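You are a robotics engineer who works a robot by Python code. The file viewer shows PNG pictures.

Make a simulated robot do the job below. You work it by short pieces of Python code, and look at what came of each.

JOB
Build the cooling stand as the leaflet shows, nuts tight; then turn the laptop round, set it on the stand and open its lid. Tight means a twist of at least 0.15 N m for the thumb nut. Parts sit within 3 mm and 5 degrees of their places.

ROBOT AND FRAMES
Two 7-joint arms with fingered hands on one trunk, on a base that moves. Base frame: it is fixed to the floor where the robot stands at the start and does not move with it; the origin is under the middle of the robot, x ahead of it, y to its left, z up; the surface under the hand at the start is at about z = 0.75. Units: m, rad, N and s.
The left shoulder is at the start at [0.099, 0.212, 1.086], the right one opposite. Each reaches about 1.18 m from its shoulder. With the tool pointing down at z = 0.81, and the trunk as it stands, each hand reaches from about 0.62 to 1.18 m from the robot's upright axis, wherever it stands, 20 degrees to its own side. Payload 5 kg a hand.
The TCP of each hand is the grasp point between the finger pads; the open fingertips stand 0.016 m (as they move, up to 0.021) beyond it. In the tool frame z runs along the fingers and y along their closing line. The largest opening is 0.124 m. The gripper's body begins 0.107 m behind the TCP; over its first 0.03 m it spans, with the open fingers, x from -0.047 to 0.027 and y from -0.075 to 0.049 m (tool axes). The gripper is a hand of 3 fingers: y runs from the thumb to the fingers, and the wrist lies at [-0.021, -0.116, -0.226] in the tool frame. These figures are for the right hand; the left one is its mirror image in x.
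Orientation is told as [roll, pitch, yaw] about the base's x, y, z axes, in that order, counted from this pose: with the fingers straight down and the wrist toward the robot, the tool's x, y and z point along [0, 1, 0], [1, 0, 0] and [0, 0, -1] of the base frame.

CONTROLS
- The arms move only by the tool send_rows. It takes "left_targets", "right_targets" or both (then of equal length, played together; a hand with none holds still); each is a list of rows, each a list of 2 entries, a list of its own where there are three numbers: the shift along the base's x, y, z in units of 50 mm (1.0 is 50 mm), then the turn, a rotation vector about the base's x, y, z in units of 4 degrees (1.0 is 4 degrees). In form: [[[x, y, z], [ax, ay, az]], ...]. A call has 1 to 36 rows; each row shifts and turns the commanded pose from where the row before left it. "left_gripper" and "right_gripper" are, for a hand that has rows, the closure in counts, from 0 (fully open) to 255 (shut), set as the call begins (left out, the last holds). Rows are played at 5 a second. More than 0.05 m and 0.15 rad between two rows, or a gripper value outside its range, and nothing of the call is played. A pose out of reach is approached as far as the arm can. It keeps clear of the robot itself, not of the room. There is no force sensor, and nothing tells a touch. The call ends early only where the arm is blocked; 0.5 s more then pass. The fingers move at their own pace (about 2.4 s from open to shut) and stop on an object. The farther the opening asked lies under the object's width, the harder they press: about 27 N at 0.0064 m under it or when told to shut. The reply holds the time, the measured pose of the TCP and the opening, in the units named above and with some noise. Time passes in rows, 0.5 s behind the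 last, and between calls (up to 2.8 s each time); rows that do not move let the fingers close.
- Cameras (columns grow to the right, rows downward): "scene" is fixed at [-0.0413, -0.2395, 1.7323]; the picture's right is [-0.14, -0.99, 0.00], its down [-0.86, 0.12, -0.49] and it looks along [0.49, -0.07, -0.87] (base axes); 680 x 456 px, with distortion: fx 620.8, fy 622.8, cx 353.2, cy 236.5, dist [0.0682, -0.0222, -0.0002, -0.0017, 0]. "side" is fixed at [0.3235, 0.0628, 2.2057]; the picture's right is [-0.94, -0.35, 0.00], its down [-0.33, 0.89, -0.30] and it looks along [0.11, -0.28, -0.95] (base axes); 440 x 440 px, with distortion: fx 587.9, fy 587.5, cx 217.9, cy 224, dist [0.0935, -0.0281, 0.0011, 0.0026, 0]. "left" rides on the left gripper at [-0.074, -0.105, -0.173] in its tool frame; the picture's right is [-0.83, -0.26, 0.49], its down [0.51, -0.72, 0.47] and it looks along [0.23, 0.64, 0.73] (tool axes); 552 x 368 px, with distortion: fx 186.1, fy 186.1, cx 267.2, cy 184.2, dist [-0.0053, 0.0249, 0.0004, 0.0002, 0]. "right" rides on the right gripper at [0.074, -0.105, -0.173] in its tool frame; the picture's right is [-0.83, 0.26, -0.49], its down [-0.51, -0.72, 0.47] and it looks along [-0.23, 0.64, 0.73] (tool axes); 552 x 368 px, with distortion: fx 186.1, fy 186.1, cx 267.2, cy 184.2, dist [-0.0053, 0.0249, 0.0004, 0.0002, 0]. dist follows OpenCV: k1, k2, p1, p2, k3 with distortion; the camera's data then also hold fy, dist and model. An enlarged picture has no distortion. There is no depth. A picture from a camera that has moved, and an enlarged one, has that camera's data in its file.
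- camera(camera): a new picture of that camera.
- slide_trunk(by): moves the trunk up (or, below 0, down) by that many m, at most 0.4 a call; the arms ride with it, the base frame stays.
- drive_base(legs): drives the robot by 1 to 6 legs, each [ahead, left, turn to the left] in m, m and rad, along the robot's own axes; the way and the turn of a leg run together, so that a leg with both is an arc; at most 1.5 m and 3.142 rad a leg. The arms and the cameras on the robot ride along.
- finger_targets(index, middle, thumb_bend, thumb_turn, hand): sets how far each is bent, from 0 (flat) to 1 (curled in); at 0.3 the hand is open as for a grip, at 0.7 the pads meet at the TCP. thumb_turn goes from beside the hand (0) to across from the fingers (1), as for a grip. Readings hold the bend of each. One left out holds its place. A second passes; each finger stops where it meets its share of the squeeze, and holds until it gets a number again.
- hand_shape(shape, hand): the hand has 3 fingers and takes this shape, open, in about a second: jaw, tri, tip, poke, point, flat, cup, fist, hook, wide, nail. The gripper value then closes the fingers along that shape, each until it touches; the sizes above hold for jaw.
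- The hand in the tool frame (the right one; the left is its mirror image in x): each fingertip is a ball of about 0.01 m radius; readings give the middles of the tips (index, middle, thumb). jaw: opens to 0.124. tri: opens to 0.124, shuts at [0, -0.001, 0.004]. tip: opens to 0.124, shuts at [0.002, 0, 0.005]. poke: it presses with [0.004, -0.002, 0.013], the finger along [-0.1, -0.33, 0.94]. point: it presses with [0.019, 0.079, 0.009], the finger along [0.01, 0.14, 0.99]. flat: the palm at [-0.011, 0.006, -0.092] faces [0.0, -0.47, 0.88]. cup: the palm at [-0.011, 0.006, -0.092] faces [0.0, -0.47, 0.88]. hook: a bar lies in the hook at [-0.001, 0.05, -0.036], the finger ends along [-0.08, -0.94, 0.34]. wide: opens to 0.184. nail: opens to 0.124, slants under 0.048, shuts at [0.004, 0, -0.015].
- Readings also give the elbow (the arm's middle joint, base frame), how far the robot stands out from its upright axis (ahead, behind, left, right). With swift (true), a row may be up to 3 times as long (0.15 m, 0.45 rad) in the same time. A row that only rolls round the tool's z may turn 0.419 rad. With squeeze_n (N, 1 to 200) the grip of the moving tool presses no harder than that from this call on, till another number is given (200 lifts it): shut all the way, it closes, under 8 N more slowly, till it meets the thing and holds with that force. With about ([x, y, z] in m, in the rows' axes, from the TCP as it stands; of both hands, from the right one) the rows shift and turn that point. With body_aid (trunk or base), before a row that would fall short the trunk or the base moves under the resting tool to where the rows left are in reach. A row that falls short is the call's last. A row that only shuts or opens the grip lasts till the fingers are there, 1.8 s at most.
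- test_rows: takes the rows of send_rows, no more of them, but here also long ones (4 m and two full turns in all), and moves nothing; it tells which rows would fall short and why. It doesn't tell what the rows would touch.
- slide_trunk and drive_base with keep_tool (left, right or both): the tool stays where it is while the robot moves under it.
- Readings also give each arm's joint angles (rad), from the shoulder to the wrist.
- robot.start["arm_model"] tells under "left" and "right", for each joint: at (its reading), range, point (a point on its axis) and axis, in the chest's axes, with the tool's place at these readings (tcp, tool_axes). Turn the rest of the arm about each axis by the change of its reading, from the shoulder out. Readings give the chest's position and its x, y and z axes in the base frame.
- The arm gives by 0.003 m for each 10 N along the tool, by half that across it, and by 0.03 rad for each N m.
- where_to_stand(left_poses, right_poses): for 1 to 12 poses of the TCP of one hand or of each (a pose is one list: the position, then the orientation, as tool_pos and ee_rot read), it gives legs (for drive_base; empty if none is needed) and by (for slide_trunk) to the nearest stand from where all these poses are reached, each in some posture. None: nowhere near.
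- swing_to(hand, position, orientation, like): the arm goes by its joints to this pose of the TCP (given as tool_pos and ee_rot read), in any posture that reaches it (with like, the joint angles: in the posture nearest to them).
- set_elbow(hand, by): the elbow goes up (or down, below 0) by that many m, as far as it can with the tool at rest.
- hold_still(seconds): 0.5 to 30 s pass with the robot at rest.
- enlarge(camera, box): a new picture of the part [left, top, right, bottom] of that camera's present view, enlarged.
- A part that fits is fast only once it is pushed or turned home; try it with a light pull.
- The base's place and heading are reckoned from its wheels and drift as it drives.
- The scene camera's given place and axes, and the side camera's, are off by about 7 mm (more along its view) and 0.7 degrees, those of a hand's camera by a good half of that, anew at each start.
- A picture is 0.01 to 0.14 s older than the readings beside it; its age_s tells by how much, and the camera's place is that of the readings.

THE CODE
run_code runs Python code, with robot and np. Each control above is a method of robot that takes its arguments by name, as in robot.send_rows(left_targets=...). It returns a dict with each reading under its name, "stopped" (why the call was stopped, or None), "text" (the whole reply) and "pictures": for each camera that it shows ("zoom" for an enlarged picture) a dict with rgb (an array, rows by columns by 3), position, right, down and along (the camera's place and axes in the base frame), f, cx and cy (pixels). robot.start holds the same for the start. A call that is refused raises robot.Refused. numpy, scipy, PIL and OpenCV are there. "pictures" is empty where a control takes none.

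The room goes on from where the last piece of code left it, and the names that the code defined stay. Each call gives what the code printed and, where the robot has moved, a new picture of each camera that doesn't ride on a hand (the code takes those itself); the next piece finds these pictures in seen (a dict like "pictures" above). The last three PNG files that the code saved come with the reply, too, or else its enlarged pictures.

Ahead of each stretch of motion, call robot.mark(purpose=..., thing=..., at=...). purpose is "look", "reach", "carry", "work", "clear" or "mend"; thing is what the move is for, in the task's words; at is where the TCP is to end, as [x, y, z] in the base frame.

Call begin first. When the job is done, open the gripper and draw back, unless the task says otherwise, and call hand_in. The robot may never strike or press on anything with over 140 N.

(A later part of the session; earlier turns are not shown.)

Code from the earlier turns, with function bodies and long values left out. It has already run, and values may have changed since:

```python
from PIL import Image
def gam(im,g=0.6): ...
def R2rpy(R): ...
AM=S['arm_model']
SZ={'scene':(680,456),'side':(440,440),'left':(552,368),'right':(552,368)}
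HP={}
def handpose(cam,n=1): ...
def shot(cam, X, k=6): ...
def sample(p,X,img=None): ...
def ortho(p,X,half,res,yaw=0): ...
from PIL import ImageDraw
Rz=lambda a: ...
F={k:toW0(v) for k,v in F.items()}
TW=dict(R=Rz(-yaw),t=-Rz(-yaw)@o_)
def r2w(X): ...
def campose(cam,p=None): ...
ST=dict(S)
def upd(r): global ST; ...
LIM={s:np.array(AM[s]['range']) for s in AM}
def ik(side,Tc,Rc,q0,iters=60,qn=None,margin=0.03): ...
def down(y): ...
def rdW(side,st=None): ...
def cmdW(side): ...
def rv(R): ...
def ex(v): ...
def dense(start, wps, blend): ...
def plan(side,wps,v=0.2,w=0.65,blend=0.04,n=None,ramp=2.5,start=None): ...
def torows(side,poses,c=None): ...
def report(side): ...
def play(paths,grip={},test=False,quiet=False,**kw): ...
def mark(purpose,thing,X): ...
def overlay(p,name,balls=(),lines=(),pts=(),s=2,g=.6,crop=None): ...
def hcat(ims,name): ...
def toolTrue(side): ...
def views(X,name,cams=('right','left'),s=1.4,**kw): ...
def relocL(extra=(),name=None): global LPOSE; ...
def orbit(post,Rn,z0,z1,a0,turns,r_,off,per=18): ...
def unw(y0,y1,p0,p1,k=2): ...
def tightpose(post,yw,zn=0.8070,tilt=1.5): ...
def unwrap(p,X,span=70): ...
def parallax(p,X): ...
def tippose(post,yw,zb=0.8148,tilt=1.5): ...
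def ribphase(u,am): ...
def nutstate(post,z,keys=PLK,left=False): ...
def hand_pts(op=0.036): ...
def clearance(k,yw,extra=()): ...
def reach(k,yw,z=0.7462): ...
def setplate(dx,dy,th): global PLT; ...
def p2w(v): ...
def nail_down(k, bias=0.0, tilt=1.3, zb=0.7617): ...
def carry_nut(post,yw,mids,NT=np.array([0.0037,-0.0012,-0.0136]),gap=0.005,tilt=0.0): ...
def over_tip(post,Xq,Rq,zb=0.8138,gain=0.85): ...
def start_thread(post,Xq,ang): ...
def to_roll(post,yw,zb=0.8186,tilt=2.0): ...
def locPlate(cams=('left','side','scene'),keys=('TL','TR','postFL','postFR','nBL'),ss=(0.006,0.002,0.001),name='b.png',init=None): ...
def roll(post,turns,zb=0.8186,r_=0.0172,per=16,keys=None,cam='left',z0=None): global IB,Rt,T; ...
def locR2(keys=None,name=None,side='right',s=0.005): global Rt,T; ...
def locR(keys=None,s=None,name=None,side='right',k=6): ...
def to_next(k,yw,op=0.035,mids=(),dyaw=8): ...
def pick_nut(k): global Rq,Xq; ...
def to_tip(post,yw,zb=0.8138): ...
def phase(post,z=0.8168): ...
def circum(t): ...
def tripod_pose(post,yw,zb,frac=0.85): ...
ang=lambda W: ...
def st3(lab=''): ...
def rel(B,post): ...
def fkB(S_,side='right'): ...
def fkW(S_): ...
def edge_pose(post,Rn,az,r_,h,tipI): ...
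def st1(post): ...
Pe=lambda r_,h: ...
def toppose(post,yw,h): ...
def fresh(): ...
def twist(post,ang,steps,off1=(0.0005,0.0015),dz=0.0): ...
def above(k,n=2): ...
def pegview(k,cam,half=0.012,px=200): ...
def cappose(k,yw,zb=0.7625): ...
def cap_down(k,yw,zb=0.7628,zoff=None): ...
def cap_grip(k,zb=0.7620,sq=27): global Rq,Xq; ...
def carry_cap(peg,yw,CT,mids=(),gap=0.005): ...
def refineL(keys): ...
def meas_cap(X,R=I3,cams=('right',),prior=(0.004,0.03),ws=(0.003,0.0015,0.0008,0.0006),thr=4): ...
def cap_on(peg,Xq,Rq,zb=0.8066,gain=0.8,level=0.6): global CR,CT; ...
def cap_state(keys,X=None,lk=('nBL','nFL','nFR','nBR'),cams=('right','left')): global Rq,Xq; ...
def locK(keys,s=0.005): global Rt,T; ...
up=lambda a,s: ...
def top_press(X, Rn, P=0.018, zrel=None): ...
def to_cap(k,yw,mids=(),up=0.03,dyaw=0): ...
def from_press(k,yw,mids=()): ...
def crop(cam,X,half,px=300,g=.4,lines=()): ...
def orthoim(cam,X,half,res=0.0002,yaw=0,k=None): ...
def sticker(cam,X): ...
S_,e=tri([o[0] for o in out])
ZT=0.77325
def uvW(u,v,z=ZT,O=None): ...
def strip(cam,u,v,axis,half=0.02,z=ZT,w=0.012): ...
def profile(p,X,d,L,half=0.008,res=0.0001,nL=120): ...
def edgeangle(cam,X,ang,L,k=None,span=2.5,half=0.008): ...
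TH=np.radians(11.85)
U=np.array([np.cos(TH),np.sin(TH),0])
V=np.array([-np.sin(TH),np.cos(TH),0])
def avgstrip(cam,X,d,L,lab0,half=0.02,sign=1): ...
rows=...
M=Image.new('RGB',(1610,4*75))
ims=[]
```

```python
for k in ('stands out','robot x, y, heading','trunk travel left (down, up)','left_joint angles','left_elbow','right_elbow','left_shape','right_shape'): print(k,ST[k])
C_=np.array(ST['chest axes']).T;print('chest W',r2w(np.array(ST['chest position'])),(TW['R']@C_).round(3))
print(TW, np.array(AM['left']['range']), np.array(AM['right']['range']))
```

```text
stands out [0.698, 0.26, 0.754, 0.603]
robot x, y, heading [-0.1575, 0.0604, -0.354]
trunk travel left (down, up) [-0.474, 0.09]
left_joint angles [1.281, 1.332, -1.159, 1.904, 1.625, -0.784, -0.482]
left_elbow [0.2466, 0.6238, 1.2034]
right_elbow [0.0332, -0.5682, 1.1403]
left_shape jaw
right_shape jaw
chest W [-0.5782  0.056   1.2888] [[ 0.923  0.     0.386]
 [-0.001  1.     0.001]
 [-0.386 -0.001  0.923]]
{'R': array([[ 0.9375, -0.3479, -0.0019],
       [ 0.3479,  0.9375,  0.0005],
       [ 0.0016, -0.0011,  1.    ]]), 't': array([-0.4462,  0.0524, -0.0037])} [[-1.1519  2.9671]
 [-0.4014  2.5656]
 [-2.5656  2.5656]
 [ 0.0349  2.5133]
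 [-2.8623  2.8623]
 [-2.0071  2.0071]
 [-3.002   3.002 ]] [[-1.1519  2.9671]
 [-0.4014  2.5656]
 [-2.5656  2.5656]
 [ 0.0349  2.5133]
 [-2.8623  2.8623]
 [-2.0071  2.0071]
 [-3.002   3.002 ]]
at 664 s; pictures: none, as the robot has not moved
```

```python
EZ=np.array([0,0,1.0]);ZTAB=0.7458
LAP0=np.r_[(S_[:2]-0.0775*U[:2]-0.1308*V[:2]),ZTAB];TH0=np.radians(11.85);print(LAP0)
FACE={'front':(0,0.1299),'left':(90,0.1916),'rear':(180,0.1298),'right':(-90,0.1916)}
TIPS0={'right':np.array([[0.009,0.071,0.004],[-0.016,0.072,0.005],[0,-0.072,0.002]])}
TIPS0['left']=TIPS0['right']*[-1,1,1]
def gpose(side,face,typ,gap=0.0,tilt=9,zc=0.012,along=0.0,tips=None,Rb=0.0095):
    # tool pose in the laptop's frame
    tp=TIPS0[side] if tips is None else np.array(tips);f=tp[0 if typ=='index' else 1];th=tp[2]
    sg=1 if (side=='right')==(typ=='index') else -1
    a=(f-th)/np.linalg.norm(f-th);b=np.array([sg,0,0.]);b=b-a*(a@b);b/=np.linalg.norm(b)
    an,d=FACE[face];n=Rz(np.radians(an))@[1,0,0];t=sg*np.cross(EZ,n);tl=np.radians(tilt)
    bw=-n*np.cos(tl)+EZ*np.sin(tl)
    R=np.c_[t,bw,np.cross(t,bw)]@np.c_[a,b,np.cross(a,b)].T
    C=n*(d+Rb+gap)+EZ*zc+np.cross(EZ,n)*along
    return C-R@((f+th)/2),R
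def inW(X,th,g): return np.array(X)+Rz(th)@g[0],Rz(th)@g[1]
CH=(r2w(np.array(ST['chest position'])),TW['R']@np.array(ST['chest axes']).T)
def ikc(side,pose,q0,shift=(0,0,0),hd=0):
    base=np.array([-0.619,0.055,0]);c=base+Rz(hd)@(CH[0]-base)+np.array(shift);Rw=Rz(hd)@CH[1]
    return ik(side,Rw.T@(pose[0]-c),Rw.T@pose[1],q0)
def marg(side,q): 
    m=np.minimum(q-LIM[side][:,0],LIM[side][:,1]-q);return m.min(),int(m.argmin())+1
def seqtest(side,poses,q0,shift=(0,0,0),hd=0):
    q=np.array(q0);out=[]
    for p in poses:
        q,e=ikc(side,p,q,shift,hd);out.append((e,)+marg(side,q)+(q.copy(),))
    return out
def leg(side,face,typ,X0,t0,X1,t1,n=8,zup=0.03):
    g=gpose(side,face,typ);ps=[]
    for s in np.linspace(0,1,n):
        X=np.array(X0)*(1-s)+np.array(X1)*s
        if 0<s<1: X[2]=max(X0[2],X1[2])+zup
        ps.append(inW(X,np.radians(t0*(1-s)+t1*s),g))
    return ps
QL=np.array(ST['left_joint angles']);QR=np.array([1.7,0.7,-1.7,1.8,0.8,-0.9,0.9])
END=p2w([0.004,0,0.818]);THE=180+np.degrees(PLT[2])
def show(name,side,ps,shift):
    best=None
    for q0 in ([QL,QL*[1,1,1,1,.3,1,-1],[1.6,0.6,-1.6,1.5,2.5,-1.3,-2.0]] if side=='left' else [QR,[1.8,0.6,-1.8,1.6,2.3,-1.0,-1.8]]):
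        o=seqtest(side,ps,q0,shift);sc=max(a[0] for a in o)*100-min(a[1] for a in o)
        if best is None or sc<best[0]: best=(sc,o)
    print(name,side,'err',[int(round(a[0]*1000)) for a in best[1]],'marg',['%.2f/%d'%a[1:3] for a in best[1]])
for shift in ((0,0,0),(0.03,0.15,-0.05)):
    print('shift',shift)
    M1=np.array([0.20,0.33,ZTAB])
    for nm,a1 in (('CCW',72),('CW',-60)):
        for typ in ('index','middle'):
            show(nm+' g1 '+typ,'right',leg('right','right',typ,LAP0,11.85,M1,a1),shift)
            show(nm+' g1 '+typ,'left',leg('left','left',typ,LAP0,11.85,M1,a1),shift)
            e=THE if a1>0 else THE-360
            show(nm+' g2 '+typ,'right',leg('right','rear' if a1>0 else 'front',typ,M1,a1,END,e),shift)
            show(nm+' g2 '+typ,'left',leg('left','front' if a1>0 else 'rear',typ,M1,a1,END,e),shift)
```

```text
[0.3147 0.2374 0.7458]
shift (0, 0, 0)
CCW g1 index right err [0, 0, 0, 30, 71, 58, 78, 105] marg ['0.66/2', '0.60/2', '0.41/4', '0.03/4', '0.03/4', '0.03/4', '0.03/4', '0.03/4']
CCW g1 index left err [0, 0, 0, 0, 0, 0, 0, 0] marg ['1.20/2', '1.05/6', '0.90/4', '0.77/6', '0.62/6', '0.46/6', '0.30/6', '0.20/6']
CCW g2 index right err [0, 0, 0, 0, 0, 0, 0, 0] marg ['0.61/2', '0.73/6', '0.89/4', '0.95/4', '0.99/2', '0.98/2', '0.94/6', '0.79/6']
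CCW g2 index left err [0, 0, 0, 0, 0, 0, 53, 128] marg ['1.09/4', '0.89/4', '0.61/4', '0.41/4', '0.16/6', '0.04/6', '0.03/7', '0.03/7']
CCW g1 middle right err [197, 210, 210, 211, 236, 260, 283, 304] marg ['0.03/7', '0.03/7', '0.03/7', '0.03/7', '0.03/7', '0.03/7', '0.03/7', '0.03/7']
CCW g1 middle left err [117, 57, 0, 0, 0, 0, 0, 0] marg ['0.03/7', '0.03/7', '0.13/6', '0.24/6', '0.36/6', '0.49/6', '0.62/6', '0.79/6']
CCW g2 middle right err [7, 8, 2, 39, 84, 128, 515, 166] marg ['0.07/4', '0.03/4', '0.03/7', '0.03/7', '0.03/7', '0.03/7', '0.03/7', '0.03/3']
CCW g2 middle left err [251, 30, 0, 0, 0, 0, 0, 0] marg ['0.03/7', '0.03/7', '0.13/6', '0.34/6', '0.60/6', '0.59/4', '0.42/4', '0.35/4']
CW g1 index right err [0, 0, 0, 0, 0, 0, 0, 0] marg ['0.66/2', '0.77/2', '0.80/2', '0.68/6', '0.45/6', '0.25/6', '0.06/6', '0.03/6']
CW g1 index left err [0, 0, 0, 0, 0, 39, 68, 98] marg ['1.19/6', '1.10/4', '0.91/4', '0.67/4', '0.10/4', '0.10/4', '0.10/4', '0.10/4']
CW g2 index right err [0, 0, 0, 0, 0, 0, 33, 95] marg ['0.54/2', '0.80/2', '0.75/6', '0.44/6', '0.15/6', '0.03/6', '0.03/7', '0.03/7']
CW g2 index left err [0, 0, 0, 0, 0, 0, 0, 0] marg ['0.80/4', '0.72/4', '0.79/4', '0.87/4', '0.97/4', '1.02/6', '0.90/6', '0.75/2']
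CW g1 middle right err [160, 96, 47, 7, 35, 73, 108, 128] marg ['0.03/7', '0.03/7', '0.03/4', '0.03/4', '0.03/4', '0.03/4', '0.03/4', '0.03/4']
CW g1 middle left err [111, 156, 202, 247, 286, 320, 349, 365] marg ['0.03/7', '0.03/7', '0.03/7', '0.03/7', '0.03/7', '0.03/7', '0.03/7', '0.03/3']
CW g2 middle right err [111, 75, 116, 204, 295, 383, 468, 482] marg ['0.03/2', '0.03/4', '0.03/3', '0.03/3', '0.03/3', '0.03/3', '0.03/3', '0.03/5']
CW g2 middle left err [0, 0, 6, 45, 83, 119, 158, 562] marg ['0.28/6', '0.11/6', '0.03/7', '0.03/7', '0.03/7', '0.03/7', '0.03/7', '0.03/7']
shift (0.03, 0.15, -0.05)
CCW g1 index right err [0, 0, 0, 0, 0, 12, 38, 44] marg ['0.97/2', '0.92/2', '0.84/2', '0.70/4', '0.48/4', '0.03/4', '0.03/4', '0.03/4']
CCW g1 index left err [0, 0, 0, 0, 0, 0, 0, 0] marg ['0.94/6', '0.76/6', '0.61/6', '0.45/6', '0.29/6', '0.14/6', '0.04/6', '0.04/6']
CCW g2 index right err [0, 0, 0, 0, 0, 0, 0, 0] marg ['0.61/6', '0.64/4', '0.69/4', '0.79/4', '0.90/4', '1.01/4', '0.85/6', '0.70/6']
CCW g2 index left err [0, 0, 0, 0, 0, 13, 92, 148] marg ['0.83/3', '0.67/4', '0.45/4', '0.33/4', '0.04/6', '0.03/7', '0.03/7', '0.03/7']
CCW g1 middle right err [167, 200, 236, 271, 304, 334, 361, 385] marg ['0.03/7', '0.03/7', '0.03/7', '0.03/7', '0.03/7', '0.03/7', '0.03/7', '0.03/7']
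CCW g1 middle left err [44, 0, 0, 0, 0, 0, 0, 0] marg ['0.07/6', '0.12/6', '0.24/6', '0.36/6', '0.49/6', '0.62/6', '0.75/6', '0.70/4']
CCW g2 middle right err [0, 0, 0, 29, 82, 130, 171, 168] marg ['0.38/6', '0.14/6', '0.05/6', '0.03/7', '0.03/7', '0.03/7', '0.03/7', '0.03/3']
CCW g2 middle left err [70, 0, 0, 0, 0, 0, 0, 0] marg ['0.03/7', '0.05/6', '0.24/6', '0.46/6', '0.70/4', '0.52/4', '0.41/4', '0.41/4']
CW g1 index right err [0, 0, 0, 0, 0, 0, 0, 0] marg ['0.87/3', '0.92/3', '0.91/4', '0.74/6', '0.50/6', '0.27/6', '0.06/6', '0.05/6']
CW g1 index left err [0, 0, 0, 0, 0, 0, 0, 17] marg ['0.94/6', '1.04/6', '1.13/6', '1.09/2', '0.96/4', '0.77/4', '0.52/4', '0.04/4']
CW g2 index right err [0, 0, 0, 0, 0, 0, 5, 62] marg ['0.85/3', '0.78/4', '0.53/4', '0.34/4', '0.20/4', '0.04/6', '0.03/7', '0.03/7']
CW g2 index left err [0, 0, 0, 0, 0, 0, 0, 0] marg ['0.59/4', '0.53/4', '0.60/4', '0.69/4', '0.82/4', '0.94/2', '0.76/2', '0.56/2']
CW g1 middle right err [162, 84, 1, 0, 0, 0, 0, 0] marg ['0.03/7', '0.03/7', '0.03/7', '0.15/6', '0.32/6', '0.49/6', '0.66/6', '0.83/6']
CW g1 middle left err [51, 104, 146, 195, 242, 286, 327, 367] marg ['0.03/7', '0.03/7', '0.03/7', '0.03/7', '0.03/7', '0.03/7', '0.03/7', '0.03/7']
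CW g2 middle right err [202, 0, 0, 0, 0, 0, 0, 0] marg ['0.03/7', '0.03/6', '0.18/6', '0.36/6', '0.55/6', '0.53/4', '0.34/4', '0.22/4']
CW g2 middle left err [0, 0, 0, 0, 37, 82, 127, 173] marg ['0.33/6', '0.14/6', '0.08/6', '0.04/6', '0.03/7', '0.03/7', '0.03/7', '0.03/7']
at 664 s; pictures: none, as the robot has not moved
```

```python
print(robot.start['chest position'],robot.start['chest axes'],robot.start['trunk travel left (down, up)'])
def corners(X,th): return np.array([X+Rz(np.radians(th))@[a,b,0] for a in(-0.13,0.13) for b in(-0.192,0.192)])
def plan3(M1,a1,M2,a2):
    return {'right':[leg('right','right','index',LAP0,11.85,M1,a1,6,0.01),leg('right','rear','index',M1,a1,M2,a2,7,0.01),leg('right','left','index',M2,a2,END,THE,7,0.03)],
            'left':[leg('left','left','index',LAP0,11.85,M1,a1,6,0.01),leg('left','front','index',M1,a1,M2,a2,7,0.01),leg('left','right','index',M2,a2,END,THE,7,0.03)]}
for shift in ((0,0,0),(0.025,0,-0.1),(0.04,0,-0.17),(0.05,0.12,-0.05)):
    print('shift',shift)
    P=plan3(np.array([0.17,0.36,ZTAB]),50,np.array([0.13,0.38,ZTAB]),137)
    for s in P:
        for i,ps in enumerate(P[s]): show('g%d'%(i+1),s,ps,shift)
```

```text
[0.0822, -0.0004, 1.0989] [[0.8074, 0.0, -0.59], [0.0, 1.0, 0.0], [0.59, 0.0, 0.8074]] [-0.275, 0.288]
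shift (0, 0, 0)
g1 right err [0, 0, 0, 0, 0, 32] marg ['0.66/2', '0.61/2', '0.54/2', '0.45/2', '0.32/2', '0.28/2']
g2 right err [0, 0, 0, 0, 0, 0, 0] marg ['0.24/6', '0.42/6', '0.59/2', '0.62/2', '0.61/2', '0.55/2', '0.43/2']
g3 right err [0, 0, 0, 0, 0, 0, 0] marg ['0.07/6', '0.05/6', '0.21/6', '0.34/4', '0.31/4', '0.32/4', '0.41/4']
g1 left err [0, 0, 0, 0, 0, 0] marg ['1.19/6', '1.06/4', '0.90/4', '0.76/4', '0.64/4', '0.55/4']
g2 left err [0, 0, 0, 0, 0, 0, 0] marg ['0.74/4', '1.07/4', '1.17/4', '0.97/4', '0.79/4', '0.65/4', '0.57/4']
g3 left err [0, 0, 0, 0, 0, 0, 0] marg ['0.38/4', '1.07/6', '1.09/4', '0.84/4', '0.63/4', '0.46/4', '0.35/4']
shift (0.025, 0, -0.1)
g1 right err [0, 0, 0, 0, 0, 0] marg ['0.79/2', '0.75/2', '0.69/2', '0.62/2', '0.54/2', '0.43/2']
g2 right err [0, 0, 0, 0, 0, 0, 0] marg ['0.08/6', '0.28/6', '0.51/6', '0.67/2', '0.67/2', '0.63/2', '0.54/2']
g3 right err [0, 0, 0, 0, 0, 0, 0] marg ['0.04/6', '0.11/6', '0.25/6', '0.21/4', '0.17/4', '0.18/4', '0.26/4']
g1 left err [0, 0, 0, 0, 0, 0] marg ['1.03/6', '0.87/4', '0.72/4', '0.58/4', '0.46/4', '0.37/4']
g2 left err [0, 0, 0, 0, 0, 0, 0] marg ['1.01/6', '1.16/6', '0.98/4', '0.78/4', '0.62/4', '0.48/4', '0.38/4']
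g3 left err [0, 0, 0, 0, 0, 0, 0] marg ['0.83/4', '0.96/6', '0.93/4', '0.70/4', '0.50/4', '0.32/4', '0.20/4']
shift (0.04, 0, -0.17)
g1 right err [0, 0, 0, 0, 0, 0] marg ['0.84/2', '0.80/2', '0.75/2', '0.68/2', '0.60/2', '0.51/2']
g2 right err [0, 0, 0, 0, 0, 0, 0] marg ['0.39/2', '0.45/6', '0.60/6', '0.68/2', '0.70/2', '0.66/2', '0.59/2']
g3 right err [0, 0, 0, 0, 0, 0, 0] marg ['0.09/6', '0.18/6', '0.24/4', '0.15/4', '0.11/4', '0.12/4', '0.18/4']
g1 left err [0, 0, 0, 0, 0, 0] marg ['0.93/6', '0.78/4', '0.62/4', '0.49/4', '0.37/4', '0.28/4']
g2 left err [0, 0, 0, 0, 0, 0, 0] marg ['0.97/6', '1.08/4', '0.88/4', '0.69/4', '0.53/4', '0.39/4', '0.29/4']
g3 left err [0, 0, 0, 0, 0, 0, 0] marg ['0.88/6', '0.90/6', '0.87/4', '0.64/4', '0.43/4', '0.26/4', '0.12/4']
shift (0.05, 0.12, -0.05)
g1 right err [0, 0, 0, 0, 0, 0] marg ['0.98/2', '0.94/2', '0.89/2', '0.83/2', '0.77/2', '0.68/2']
g2 right err [0, 0, 0, 0, 0, 0, 0] marg ['0.12/6', '0.33/6', '0.57/6', '0.74/4', '0.85/4', '0.86/2', '0.78/2']
g3 right err [0, 0, 0, 0, 0, 0, 0] marg ['0.05/6', '0.09/6', '0.16/4', '0.12/4', '0.15/4', '0.21/4', '0.35/4']
g1 left err [0, 0, 0, 0, 0, 0] marg ['0.95/6', '0.77/4', '0.63/4', '0.50/4', '0.39/4', '0.31/4']
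g2 left err [0, 0, 0, 0, 0, 0, 0] marg ['1.15/6', '1.01/4', '0.81/4', '0.64/4', '0.50/4', '0.39/4', '0.33/4']
g3 left err [0, 0, 0, 0, 0, 0, 0] marg ['1.11/5', '0.99/4', '0.77/4', '0.58/4', '0.42/4', '0.29/4', '0.24/4']
at 664 s; pictures: none, as the robot has not moved
```

```python
import inspect
from_press(None,0)
report('right');report('left')
print(ST.keys())
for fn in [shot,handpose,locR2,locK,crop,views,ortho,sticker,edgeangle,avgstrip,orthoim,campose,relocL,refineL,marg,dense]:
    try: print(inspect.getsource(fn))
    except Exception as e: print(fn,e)
```

```text
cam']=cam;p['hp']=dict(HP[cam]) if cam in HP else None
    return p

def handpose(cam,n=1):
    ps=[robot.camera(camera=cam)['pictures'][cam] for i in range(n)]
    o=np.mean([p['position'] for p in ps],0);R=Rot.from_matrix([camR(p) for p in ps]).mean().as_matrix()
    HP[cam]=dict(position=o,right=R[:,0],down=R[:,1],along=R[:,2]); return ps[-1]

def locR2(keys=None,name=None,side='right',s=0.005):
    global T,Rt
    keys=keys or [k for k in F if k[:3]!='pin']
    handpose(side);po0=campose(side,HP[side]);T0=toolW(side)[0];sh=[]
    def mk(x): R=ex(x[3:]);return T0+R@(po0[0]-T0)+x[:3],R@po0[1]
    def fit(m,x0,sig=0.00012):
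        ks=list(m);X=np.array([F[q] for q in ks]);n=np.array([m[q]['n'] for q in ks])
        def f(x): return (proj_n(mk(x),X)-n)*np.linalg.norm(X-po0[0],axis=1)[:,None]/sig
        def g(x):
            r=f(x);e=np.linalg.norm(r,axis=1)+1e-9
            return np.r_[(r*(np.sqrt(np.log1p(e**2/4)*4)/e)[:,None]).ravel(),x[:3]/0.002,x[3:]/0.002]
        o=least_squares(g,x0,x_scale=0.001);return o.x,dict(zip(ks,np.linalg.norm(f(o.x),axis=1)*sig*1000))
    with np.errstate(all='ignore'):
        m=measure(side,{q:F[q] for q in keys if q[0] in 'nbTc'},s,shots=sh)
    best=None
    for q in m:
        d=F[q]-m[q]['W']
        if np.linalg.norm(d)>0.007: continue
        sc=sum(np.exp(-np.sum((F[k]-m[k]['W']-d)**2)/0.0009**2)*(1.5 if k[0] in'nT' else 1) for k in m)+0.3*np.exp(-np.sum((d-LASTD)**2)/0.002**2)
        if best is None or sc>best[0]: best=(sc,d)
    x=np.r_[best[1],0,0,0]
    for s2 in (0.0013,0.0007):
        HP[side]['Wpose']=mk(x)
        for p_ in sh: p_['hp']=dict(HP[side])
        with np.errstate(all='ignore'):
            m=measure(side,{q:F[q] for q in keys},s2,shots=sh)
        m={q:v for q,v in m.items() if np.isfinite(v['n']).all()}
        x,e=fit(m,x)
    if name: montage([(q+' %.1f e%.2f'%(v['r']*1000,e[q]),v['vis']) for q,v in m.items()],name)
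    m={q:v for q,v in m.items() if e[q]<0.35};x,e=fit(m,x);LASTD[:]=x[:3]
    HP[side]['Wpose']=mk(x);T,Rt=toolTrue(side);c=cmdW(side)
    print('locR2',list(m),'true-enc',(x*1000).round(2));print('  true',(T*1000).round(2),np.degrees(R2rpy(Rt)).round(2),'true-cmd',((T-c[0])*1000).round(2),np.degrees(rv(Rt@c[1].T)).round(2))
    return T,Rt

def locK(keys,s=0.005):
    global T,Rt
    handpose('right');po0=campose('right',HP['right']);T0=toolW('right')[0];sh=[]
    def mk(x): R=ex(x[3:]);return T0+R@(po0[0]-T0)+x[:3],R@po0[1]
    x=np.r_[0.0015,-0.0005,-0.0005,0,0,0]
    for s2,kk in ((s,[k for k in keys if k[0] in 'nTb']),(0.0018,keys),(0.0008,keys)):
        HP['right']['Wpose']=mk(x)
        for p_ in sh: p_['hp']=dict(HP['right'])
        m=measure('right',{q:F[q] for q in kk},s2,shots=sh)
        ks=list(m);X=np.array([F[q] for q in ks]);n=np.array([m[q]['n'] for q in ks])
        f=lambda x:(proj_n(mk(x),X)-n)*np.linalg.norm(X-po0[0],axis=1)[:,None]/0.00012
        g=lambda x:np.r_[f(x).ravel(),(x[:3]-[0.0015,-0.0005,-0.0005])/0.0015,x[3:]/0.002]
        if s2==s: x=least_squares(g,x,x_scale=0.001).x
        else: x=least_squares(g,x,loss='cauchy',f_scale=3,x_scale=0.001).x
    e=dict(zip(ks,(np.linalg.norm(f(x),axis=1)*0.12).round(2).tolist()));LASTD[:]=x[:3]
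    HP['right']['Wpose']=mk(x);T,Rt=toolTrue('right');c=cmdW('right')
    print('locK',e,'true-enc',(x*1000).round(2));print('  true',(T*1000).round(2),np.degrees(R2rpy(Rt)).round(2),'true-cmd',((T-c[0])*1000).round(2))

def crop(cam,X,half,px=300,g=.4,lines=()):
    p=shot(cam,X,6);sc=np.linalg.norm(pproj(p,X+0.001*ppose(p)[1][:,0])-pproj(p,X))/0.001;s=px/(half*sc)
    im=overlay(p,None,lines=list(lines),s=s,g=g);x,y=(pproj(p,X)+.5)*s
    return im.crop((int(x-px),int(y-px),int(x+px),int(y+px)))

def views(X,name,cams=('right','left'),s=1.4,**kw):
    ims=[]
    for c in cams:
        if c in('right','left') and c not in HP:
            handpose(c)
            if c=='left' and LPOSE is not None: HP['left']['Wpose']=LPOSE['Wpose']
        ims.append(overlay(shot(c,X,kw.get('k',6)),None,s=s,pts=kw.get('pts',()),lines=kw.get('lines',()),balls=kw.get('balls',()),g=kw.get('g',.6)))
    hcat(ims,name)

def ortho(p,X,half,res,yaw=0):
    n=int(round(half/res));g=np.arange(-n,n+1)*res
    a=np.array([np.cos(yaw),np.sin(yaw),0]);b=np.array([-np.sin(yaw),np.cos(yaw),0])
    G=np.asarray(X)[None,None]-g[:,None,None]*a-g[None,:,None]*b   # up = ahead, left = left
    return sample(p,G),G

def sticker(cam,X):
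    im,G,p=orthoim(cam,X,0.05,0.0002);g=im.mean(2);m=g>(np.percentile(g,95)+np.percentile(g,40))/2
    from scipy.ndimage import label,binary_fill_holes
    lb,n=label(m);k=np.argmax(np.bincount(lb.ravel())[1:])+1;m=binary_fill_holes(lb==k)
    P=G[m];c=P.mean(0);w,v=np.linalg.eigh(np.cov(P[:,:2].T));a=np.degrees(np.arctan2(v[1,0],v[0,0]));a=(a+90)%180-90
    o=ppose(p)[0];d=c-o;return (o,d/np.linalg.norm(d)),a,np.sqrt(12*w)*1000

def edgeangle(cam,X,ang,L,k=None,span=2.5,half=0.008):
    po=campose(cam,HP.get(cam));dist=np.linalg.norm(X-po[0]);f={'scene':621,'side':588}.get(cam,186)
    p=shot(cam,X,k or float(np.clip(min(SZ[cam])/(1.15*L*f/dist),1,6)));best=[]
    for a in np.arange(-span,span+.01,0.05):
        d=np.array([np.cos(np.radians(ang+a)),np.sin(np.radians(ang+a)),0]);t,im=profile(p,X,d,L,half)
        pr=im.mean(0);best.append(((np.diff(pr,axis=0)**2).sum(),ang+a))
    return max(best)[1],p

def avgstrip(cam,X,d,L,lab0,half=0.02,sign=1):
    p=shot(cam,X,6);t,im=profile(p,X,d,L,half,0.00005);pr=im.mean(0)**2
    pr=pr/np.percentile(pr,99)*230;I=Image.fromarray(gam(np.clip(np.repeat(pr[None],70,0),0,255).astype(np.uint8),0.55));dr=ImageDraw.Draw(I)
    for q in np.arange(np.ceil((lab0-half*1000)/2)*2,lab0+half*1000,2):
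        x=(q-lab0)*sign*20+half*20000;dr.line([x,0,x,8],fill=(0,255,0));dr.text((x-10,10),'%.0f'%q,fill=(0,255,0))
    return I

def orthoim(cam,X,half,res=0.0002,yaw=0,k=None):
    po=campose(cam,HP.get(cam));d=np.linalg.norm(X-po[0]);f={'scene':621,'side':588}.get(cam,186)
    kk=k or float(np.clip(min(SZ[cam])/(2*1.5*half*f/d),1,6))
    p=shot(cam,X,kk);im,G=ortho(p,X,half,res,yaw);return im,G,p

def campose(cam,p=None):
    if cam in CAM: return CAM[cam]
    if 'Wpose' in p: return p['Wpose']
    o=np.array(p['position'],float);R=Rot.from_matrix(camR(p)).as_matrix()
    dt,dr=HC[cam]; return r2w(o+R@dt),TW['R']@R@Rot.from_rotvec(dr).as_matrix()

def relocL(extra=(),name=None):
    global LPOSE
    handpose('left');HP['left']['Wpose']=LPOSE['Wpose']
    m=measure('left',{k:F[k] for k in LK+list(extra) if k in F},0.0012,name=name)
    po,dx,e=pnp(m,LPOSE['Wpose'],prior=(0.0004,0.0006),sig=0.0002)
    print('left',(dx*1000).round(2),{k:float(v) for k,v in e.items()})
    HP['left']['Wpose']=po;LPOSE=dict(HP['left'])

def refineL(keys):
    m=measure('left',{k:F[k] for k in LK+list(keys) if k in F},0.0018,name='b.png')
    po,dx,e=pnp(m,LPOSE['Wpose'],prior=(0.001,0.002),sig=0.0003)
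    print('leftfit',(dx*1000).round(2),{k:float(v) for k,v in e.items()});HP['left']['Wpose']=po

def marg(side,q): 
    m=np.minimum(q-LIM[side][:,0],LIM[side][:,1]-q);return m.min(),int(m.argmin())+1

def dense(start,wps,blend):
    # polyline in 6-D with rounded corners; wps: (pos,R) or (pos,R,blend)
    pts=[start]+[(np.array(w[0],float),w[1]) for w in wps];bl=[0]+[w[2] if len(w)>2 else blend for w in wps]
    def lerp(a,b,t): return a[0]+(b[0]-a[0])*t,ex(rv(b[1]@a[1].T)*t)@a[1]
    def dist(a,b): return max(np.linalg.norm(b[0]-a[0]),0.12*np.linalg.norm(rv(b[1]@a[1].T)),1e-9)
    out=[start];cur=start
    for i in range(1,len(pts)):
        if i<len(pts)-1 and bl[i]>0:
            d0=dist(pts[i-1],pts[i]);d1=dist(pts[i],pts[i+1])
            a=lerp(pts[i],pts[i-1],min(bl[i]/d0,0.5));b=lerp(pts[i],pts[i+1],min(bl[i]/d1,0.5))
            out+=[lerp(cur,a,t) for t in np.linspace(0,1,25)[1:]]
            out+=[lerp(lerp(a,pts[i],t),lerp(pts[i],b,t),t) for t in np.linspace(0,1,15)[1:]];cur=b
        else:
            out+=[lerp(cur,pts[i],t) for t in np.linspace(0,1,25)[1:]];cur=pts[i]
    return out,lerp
at 666 s; pictures: scene, side
```

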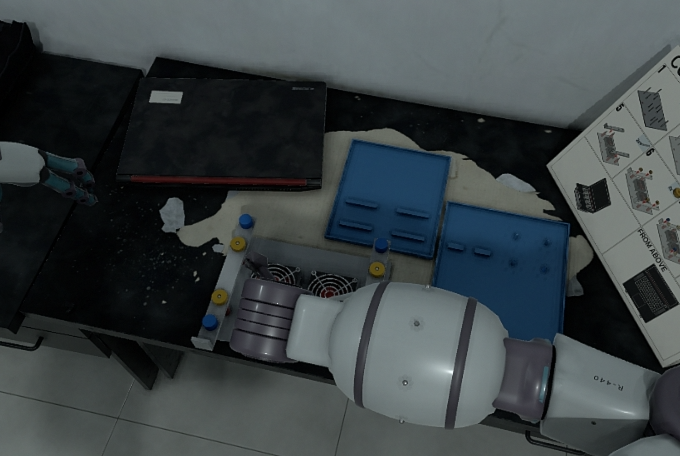

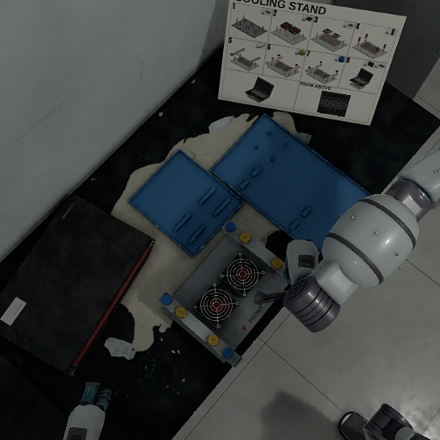

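```python
report('right');report('left')
for k,v in ST.items():
    if k!='text': print(k,v)
print(CH, LIM)
print(list(F.keys()))
```

```text
right W [ -88.3 -121.3  855. ] rpy [  0.4   0.4 -58.1] err [-3.7  1.   1.4] [ 0.59 -0.13 -0.08] w 0.0 q [1.59, 0.787, -1.676, 2.274, 0.737, -1.986, 2.48]
left W [  5.2 420.1 882.6] rpy [  0.1   0.1 -51.6] err [-0.9  1.1  1.3] [-0.02 -0.11  0.18] w 0.1238 q [1.285, 1.333, -1.157, 1.908, 1.627, -0.785, -0.48]
stopped None
time_s 665.6
left_tool_pos [0.5526, 0.1867, 0.8856]
left_ee_rot [0.0, 0.003, -1.256]
left_grip_width 0.1238
left_shape jaw
left_bend [0.3, 0.3, 0.3, 0.97]
left_fingertips [[-0.0089, 0.0715, 0.0035], [0.0158, 0.072, 0.0042], [-0.0003, -0.0725, 0.002]]
left_joint angles [1.285, 1.333, -1.157, 1.908, 1.627, -0.785, -0.48]
left_elbow [0.2449, 0.6225, 1.2029]
right_tool_pos [0.2766, -0.2883, 0.8579]
right_ee_rot [0.006, 0.009, -1.369]
right_grip_width 0.0
right_shape jaw
right_bend [0.7, 0.72, 0.71, 1.0]
right_fingertips [[0.0079, 0.0068, 0.0047], [-0.016, 0.0031, 0.0025], [-0.0021, -0.0042, 0.0021]]
right_joint angles [1.59, 0.787, -1.676, 2.274, 0.737, -1.986, 2.48]
right_elbow [0.0339, -0.5729, 1.1465]
right joints allow a turn about the tool's z of [0.349, -2.094]
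trunk travel left (down, up) [-0.474, 0.09]
robot x, y, heading [-0.1576, 0.0604, -0.354]
stands out [0.701, 0.26, 0.753, 0.605]
chest position [-0.1167, 0.0446, 1.2915]
chest axes [[0.8629, -0.3204, -0.3907], [0.3481, 0.9375, 0.0], [0.3663, -0.136, 0.9205]]
(array([-0.5782,  0.056 ,  1.2888]), array([[ 0.9227,  0.0002,  0.3856],
       [-0.0007,  1.    ,  0.0012],
       [-0.3855, -0.0014,  0.9227]])) {'left': array([[-1.1519,  2.9671],
       [-0.4014,  2.5656],
       [-2.5656,  2.5656],
       [ 0.0349,  2.5133],
       [-2.8623,  2.8623],
       [-2.0071,  2.0071],
       [-3.002 ,  3.002 ]]), 'right': array([[-1.1519,  2.9671],
       [-0.4014,  2.5656],
       [-2.5656,  2.5656],
       [ 0.0349,  2.5133],
       [-2.8623,  2.8623],
       [-2.0071,  2.0071],
       [-3.002 ,  3.002 ]])}
['postBL', 'postBR', 'postFL', 'postFR', 'tipB1', 'tipB2', 'tipB3', 'tipB4', 'tipF1', 'tipF2', 'tipF3', 'tipF4', 'pinB1', 'pinB2', 'pinB3', 'pinB4', 'pinF1', 'pinF2', 'pinF3', 'pinF4', 'b1', 'b2', 'b3', 'b4', 'b5', 'b6', 'TL', 'TR', 'nBL', 'nBR', 'nFR', 'nFL']
at 666 s; pictures: none, as the robot has not moved
```

```python
a=robot.enlarge(camera='side',box=[140,215,330,385])['pictures']['zoom']['rgb']
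b=robot.enlarge(camera='side',box=[215,5,405,135])['pictures']['zoom']['rgb']
c=robot.enlarge(camera='scene',box=[540,150,680,330])['pictures']['zoom']['rgb']
ims=[Image.fromarray(gam(x,0.6)) for x in (a,b,c)]
ims=[i.resize((int(i.width*1.4),int(i.height*1.4)),Image.LANCZOS) for i in ims]
hcat(ims,'a.png')
```

```text
at 666 s; pictures: none, as the robot has not moved
```

```python
print([i.size for i in ims])
for i,n in zip(ims,'abc'): i.save(n+'.png')
```

```text
[(616, 616), (616, 616), (951, 637)]
at 666 s; pictures: a.png, b.png, c.png
```

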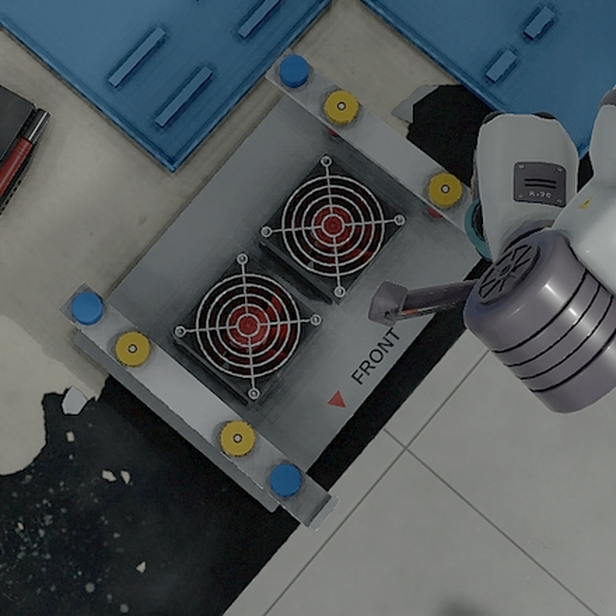

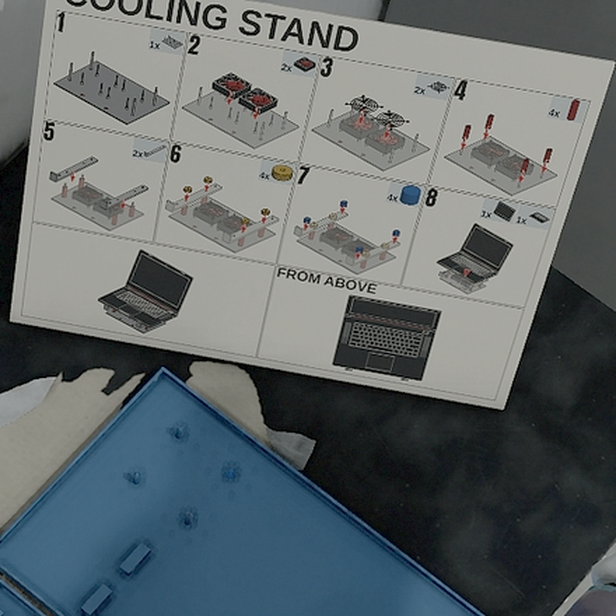

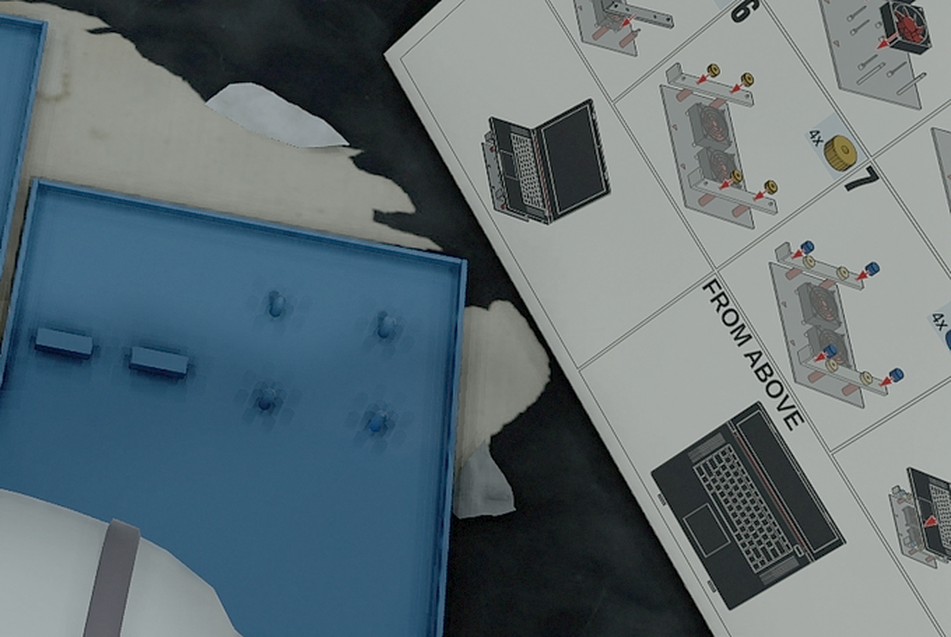

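```python
THING='laptop'
GR=[('right','left'),('rear','front'),('left','right')]
def Z(h): return np.array([0,0,h])
def seqall(M1,a1,M2,a2,tilt=9):
    K=[(LAP0,11.85),(np.array(M1),a1),(np.array(M2),a2),(END,THE)]
    out={}
    for si,side in enumerate(('right','left')):
        ps=[];c=cmdW(side);ps.append((np.r_[c[0][:2],0.90],c[1]))
        for j in range(3):
            (X0,t0),(X1,t1)=K[j],K[j+1];f=GR[j][si]
            g=gpose(side,f,'index',gap=-0.005,tilt=tilt);go_=gpose(side,f,'index',gap=0.012,tilt=tilt)
            ps.append(inW(X0+Z(0.05),np.radians(t0),go_));ps.append(inW(X0,np.radians(t0),g))
            n=(3,4,3)[j]
            for s in np.linspace(0,1,n+1)[1:]:
                X=X0*(1-s)+X1*s
                if j==2 and s<1: X[2]=0.84
                ps.append(inW(X,np.radians(t0*(1-s)+t1*s),g))
            ps.append(inW(X1+Z(0.05),np.radians(t1),go_))
        out[side]=ps
    return out
def testboth(P):
    args={}
    for s,p in P.items(): args[s+'_targets'],_=torows(s,p)
    return robot.test_rows(**args)
P=seqall([0.14,0.375,0.7458],45,[0.13,0.395,0.7458],138)
for s in P:
    print(s,len(P[s]))
    try: print(testboth({s:P[s]})['text'])
    except Exception as e: print(e)
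```

```text
right 20
every row is in reach
right fingertips at the last pose, as now bent (base frame): [[0.344, -0.408, 0.881], [0.332, -0.429, 0.879], [0.331, -0.413, 0.883]]
left 20
every row is in reach
left fingertips at the last pose, as now bent (base frame): [[0.545, -0.031, 0.884], [0.552, -0.007, 0.879], [0.409, 0.016, 0.884]]
at 666 s; pictures: scene, side
```

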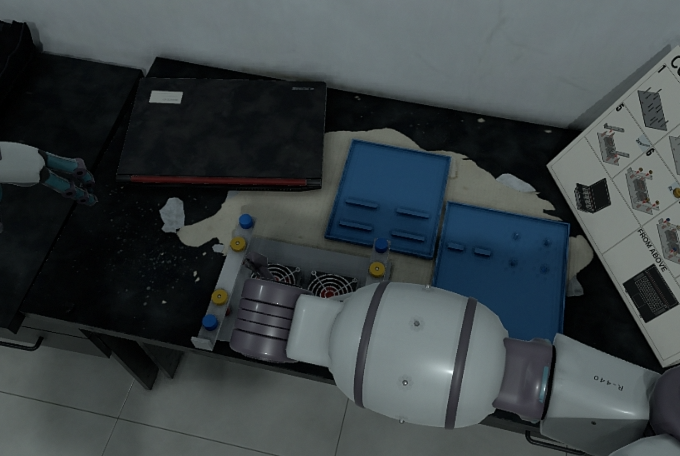

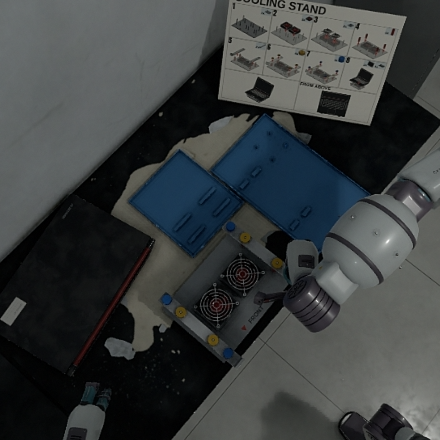

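```python
print(testboth(P)['text'])
def chain(side,ps,shift=(0,0,0),sub=4):
    q=np.array(ST[side+'_joint angles']);prev=cmdW(side);out=[]
    for p in ps:
        for s in np.linspace(0,1,sub+1)[1:]:
            pp=(prev[0]*(1-s)+p[0]*s,ex(rv(p[1]@prev[1].T)*s)@prev[1]);q,e=ikc(side,pp,q,shift)
        prev=p;out.append((e,q.copy()))
    return out
for s in P:
    for p,(e,q) in zip(P[s],chain(s,P[s])):
        print(s[0],(p[0]*1000).round(0),np.degrees(R2rpy(p[1])).round(0),'e%.0f'%(e*1000),q.round(2),'%.2f/%d'%marg(s,q))
```

```text
every row is in reach
left fingertips at the last pose, as now bent (base frame): [[0.545, -0.031, 0.884], [0.552, -0.007, 0.879], [0.409, 0.016, 0.884]]
right fingertips at the last pose, as now bent (base frame): [[0.344, -0.408, 0.881], [0.332, -0.429, 0.879], [0.331, -0.413, 0.883]]
r [ -85. -122.  900.] [  0.   0. -58.] e0 [ 1.82  0.78 -1.82  2.3   0.9  -1.93  2.55] 0.08/6
r [360.  24. 810.] [ 9. -0.  8.] e0 [ 1.67  0.31 -1.59  0.92  1.14 -0.69  0.69] 0.71/2
r [356.  41. 760.] [ 9. -0.  8.] e0 [ 1.54  0.25 -1.4   0.82  1.   -0.7   0.62] 0.65/2
r [335.  98. 760.] [ 9. -0. 19.] e0 [ 1.5   0.19 -1.3   0.82  1.05 -0.72  0.35] 0.59/2
r [311. 162. 760.] [ 9. -0. 30.] e0 [ 1.48  0.11 -1.23  0.78  1.13 -0.75  0.1 ] 0.51/2
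r [282. 233. 760.] [ 9. -0. 41.] e0 [ 1.48  0.   -1.2   0.7   1.22 -0.78 -0.14] 0.40/2
r [294. 221. 810.] [ 9. -0. 41.] e0 [ 1.52  0.04 -1.18  0.76  1.22 -0.85 -0.1 ] 0.44/2
r [ 30. 264. 810.] [  9.  -0. -49.] e0 [ 1.37  0.   -1.45  1.54  0.36 -1.96  2.23] 0.04/6
r [ 42. 276. 760.] [  9.  -0. -49.] e0 [ 1.33 -0.03 -1.48  1.42  0.32 -1.87  2.23] 0.14/6
r [ 86. 251. 760.] [  9.  -0. -25.] e0 [ 1.35  0.11 -1.46  1.5   0.29 -1.57  1.86] 0.43/6
r [139. 246. 760.] [ 9. -0. -2.] e0 [ 1.37  0.18 -1.41  1.43  0.38 -1.22  1.43] 0.58/2
r [191. 264. 760.] [ 9. -0. 21.] e0 [ 1.42  0.15 -1.38  1.21  0.67 -0.9   0.87] 0.55/2
r [234. 302. 760.] [ 9. -0. 44.] e0 [ 1.48 -0.02 -1.31  0.8   1.19 -0.76  0.01] 0.38/2
r [246. 291. 810.] [ 9. -0. 44.] e0 [ 1.52  0.01 -1.27  0.86  1.18 -0.84  0.03] 0.41/2
r [-16. 233. 810.] [  9.  -0. -46.] e0 [ 1.43  0.1  -1.57  1.72  0.47 -1.97  2.34] 0.04/6
r [ -4. 245. 760.] [  9.  -0. -46.] e0 [ 1.37  0.06 -1.59  1.61  0.4  -1.89  2.32] 0.12/6
r [ -4.  85. 854.] [  9.  -0. -31.] e0 [ 1.5   0.48 -1.56  2.05  0.47 -1.79  2.09] 0.22/6
r [  3. -64. 854.] [  9.  -0. -17.] e0 [ 1.45  0.88 -1.49  2.19  0.46 -1.41  1.74] 0.33/4
r [  13. -201.  832.] [ 9. -0. -2.] e0 [ 1.34  1.17 -1.38  2.11  0.58 -0.94  1.3 ] 0.41/4
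r [  13. -218.  882.] [ 9. -0. -2.] e0 [ 1.32  1.22 -1.26  2.15  0.7  -0.98  1.21] 0.36/4
l [  6. 419. 900.] [ -0.   0. -52.] e0 [ 1.25  1.32 -1.08  1.91  1.62 -0.84 -0.47] 0.61/4
l [270. 451. 810.] [-9. -0. 16.] e0 [ 1.31  0.84 -1.04  1.31  0.81 -0.89  0.84] 1.12/6
l [274. 434. 760.] [-9. -0. 16.] e0 [ 1.26  0.78 -1.04  1.24  0.76 -0.83  0.85] 1.17/6
l [178. 469. 760.] [-9. -0. 27.] e0 [ 1.1   0.95 -0.97  1.55  0.57 -0.96  1.21] 0.96/4
l [ 86. 496. 760.] [-9. -0. 38.] e0 [ 0.93  1.1  -0.9   1.79  0.45 -1.09  1.52] 0.73/4
l [ -2. 517. 760.] [-9. -0. 49.] e0 [ 0.75  1.21 -0.83  1.97  0.38 -1.22  1.8 ] 0.54/4
l [-14. 529. 810.] [-9. -0. 49.] e0 [ 0.72  1.3  -0.76  2.05  0.45 -1.24  1.78] 0.46/4
l [251. 485. 810.] [ -9.  -0. -41.] e0 [ 1.37  0.73 -0.87  0.85  1.66 -1.12 -0.85] 0.81/4
l [239. 473. 760.] [ -9.  -0. -41.] e0 [ 1.28  0.69 -0.79  0.84  1.6  -1.09 -0.88] 0.80/4
l [189. 509. 760.] [ -9.  -0. -18.] e0 [ 1.07  0.9  -0.74  1.23  1.39 -0.85 -0.27] 1.16/6
l [132. 524. 760.] [-9. -0.  5.] e0 [ 0.89  1.05 -0.72  1.54  0.94 -0.76  0.54] 0.98/4
l [ 74. 517. 760.] [-9. -0. 28.] e0 [ 0.71  1.08 -0.62  1.78  0.52 -0.99  1.22] 0.74/4
l [ 27. 488. 760.] [-9. -0. 52.] e0 [ 0.63  1.   -0.57  1.93  0.3  -1.37  1.65] 0.58/4
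l [ 14. 500. 810.] [-9. -0. 52.] e0 [ 0.63  1.09 -0.54  2.02  0.38 -1.41  1.66] 0.49/4
l [276. 557. 810.] [ -9.  -0. -38.] e0 [ 1.48  0.61 -0.73  0.44  1.57 -1.21 -1.08] 0.40/4
l [265. 544. 760.] [ -9.  -0. -38.] e0 [ 1.41  0.58 -0.65  0.44  1.52 -1.17 -1.11] 0.40/4
l [182. 441. 854.] [ -9.  -0. -24.] e0 [ 1.1   0.9  -0.66  1.43  1.31 -1.02 -0.15] 0.99/6
l [ 94. 327. 854.] [-9. -0. -9.] e0 [ 0.96  0.96 -0.72  1.88  0.87 -1.03  0.59] 0.63/4
l [  3. 201. 832.] [-9. -0.  5.] e0 [ 0.88  0.82 -0.84  2.16  0.41 -1.34  1.15] 0.35/4
l [  3. 218. 882.] [-9. -0.  5.] e0 [ 0.99  0.9  -0.87  2.21  0.51 -1.37  1.19] 0.30/4
at 666 s; pictures: scene, side
```

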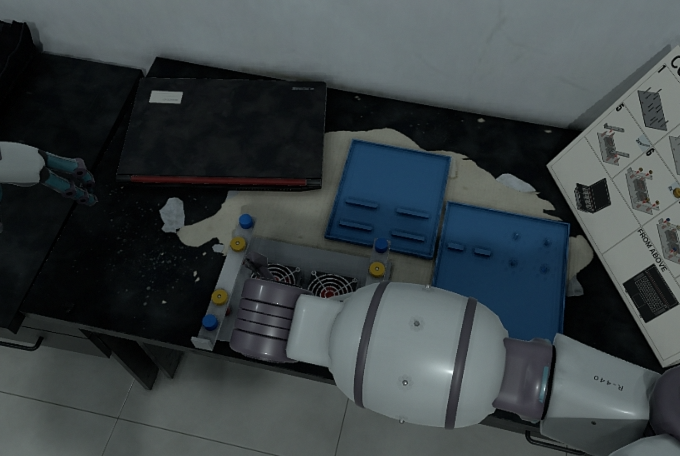

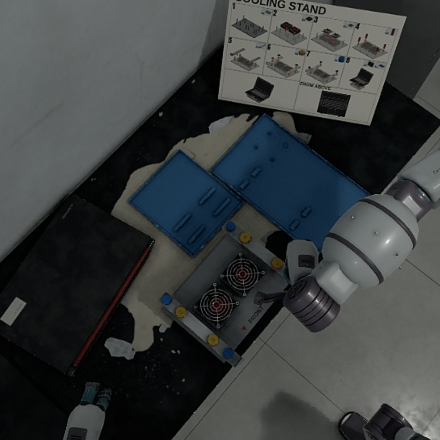

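```python
def plan2(W,**kw):
    n=max(len(plan(s,w,**kw)) for s,w in W.items())
    return {s:plan(s,w,n=n,**{k:v for k,v in kw.items() if k!='n'}) for s,w in W.items()}
ZC=0.0115
gR=gpose('right','right','index',gap=0.014,zc=ZC);gL=gpose('left','left','index',gap=0.014,zc=ZC)
HR=inW(LAP0+Z(0.03),TH0,gR);HL=inW(LAP0+Z(0.03),TH0,gL)
mark('reach',THING,HR[0])
r=upd(robot.finger_targets(index=0.3,middle=1.0,thumb_bend=0.3,thumb_turn=1.0,hand='right'));print(r['right_bend'],r['right_fingertips'])
r=upd(robot.finger_targets(middle=1.0,thumb_turn=1.0,hand='left'));print(r['left_bend'],r['left_fingertips'])
c=cmdW('right');cl=cmdW('left')
W={'right':[(c[0]+[0.05,0.015,0.03],down(np.radians(-48)),0.04),(HR[0]+[-0.03,-0.005,0.075],HR[1],0.06),HR],
   'left':[(HL[0]+[-0.03,0.0,0.06],HL[1],0.06),HL]}
PP=plan2(W,v=0.22,w=0.65)
print(len(PP['right']))
r=play(PP,test=True)
```

```text
[0.45, 0.82, 0.34, 0.98] [[0.0081, 0.0446, 0.0082], [-0.0128, -0.0228, -0.0208], [0.0015, -0.0665, 0.0044]]
[0.3, 0.71, 0.33, 0.97] [[-0.0089, 0.0715, 0.0035], [0.0153, 0.0154, -0.0043], [-0.0003, -0.0725, 0.002]]
14
14 rows: every row is in reach
left fingertips at the last pose, as now bent (base frame): [[0.881, 0.11, 0.791], [0.827, 0.139, 0.795], [0.739, 0.131, 0.791]]
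right fingertips at the last pose, as now bent (base frame): [[0.815, -0.314, 0.789], [0.714, -0.322, 0.827], [0.672, -0.293, 0.79]]
at 668 s; pictures: scene, side
```

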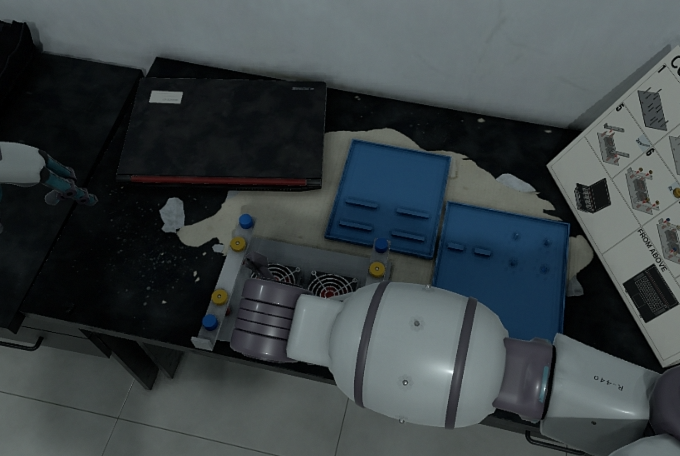

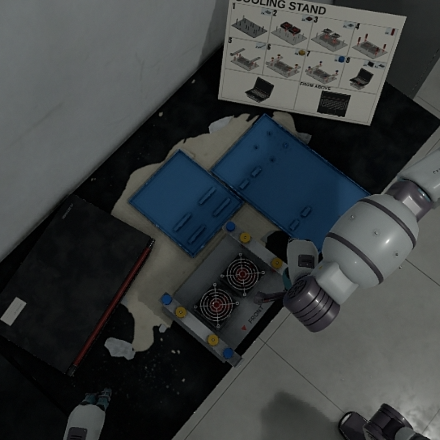

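```python
r=play(PP,squeeze_n=200)
for s in ('right','left'): print(s,ST[s+'_bend'],ST[s+'_fingertips'])
print(ST['chest position'],ST['trunk travel left (down, up)'])
def lapbox(X,th,zs=(0.0042,0.0182,0.02745)):
    L=[]
    for z in zs:
        c=[np.array(X)+Rz(th)@[a,b,z] for a,b in((0.1299,0.1916),(-0.1298,0.1916),(-0.1298,-0.1916),(0.1299,-0.1916),(0.1299,0.1916))]
        L.append(np.vstack([np.linspace(a,b,12) for a,b in zip(c[:-1],c[1:])]))
    return L
def tipsW(side,true=True):
    T_,R_=toolTrue(side) if true else rdW(side)
    return T_+np.array(ST[side+'_fingertips'])@R_.T
LPOSE=None
for s,n in (('right','a.png'),('left','b.png')):
    handpose(s);B=tipsW(s);print(s,((B-LAP0)@Rz(TH0)*1000).round(1))
    p=shot(s,toolTrue(s)[0],1.5);overlay(p,n,lines=lapbox(LAP0,TH0),balls=[(b,0.01) for b in B],s=2,g=.45)
```

```text
t 671.4
right W [356.1  21.3 790.3] rpy [ 9.4 -0.1  8.3] err [-3.9 -0.8  0.7] [0.35 0.18 0.16] w 0.1296 q [1.686, 0.314, -1.662, 0.92, 1.171, -0.639, 0.717]
left W [268.7 452.  791.6] rpy [-8.9 -0.2 15.7] err [-0.9 -0.8  2. ] [0.02 0.08 0.18] w 0.1286 q [1.344, 0.859, -1.131, 1.304, 0.827, -0.836, 0.883]
right [0.3, 1.0, 0.3, 0.97] [[0.0091, 0.0701, 0.0035], [-0.0147, -0.0083, -0.07], [0.0, -0.0732, 0.0023]]
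left [0.3, 1.0, 0.3, 0.97] [[-0.0089, 0.0715, 0.0035], [0.0138, -0.0093, -0.0695], [-0.0003, -0.0725, 0.002]]
[-0.1166, 0.0436, 1.2919] [-0.474, 0.09]
right [[  67.5 -214.9   41.6]
 [ -13.1 -245.5  110.1]
 [ -76.1 -215.3   41.1]]
left [[ 71.8 214.2  43.8]
 [-11.2 242.4 112.2]
 [-72.4 213.2  43.6]]
at 671 s; pictures: scene, side, a.png, b.png
```

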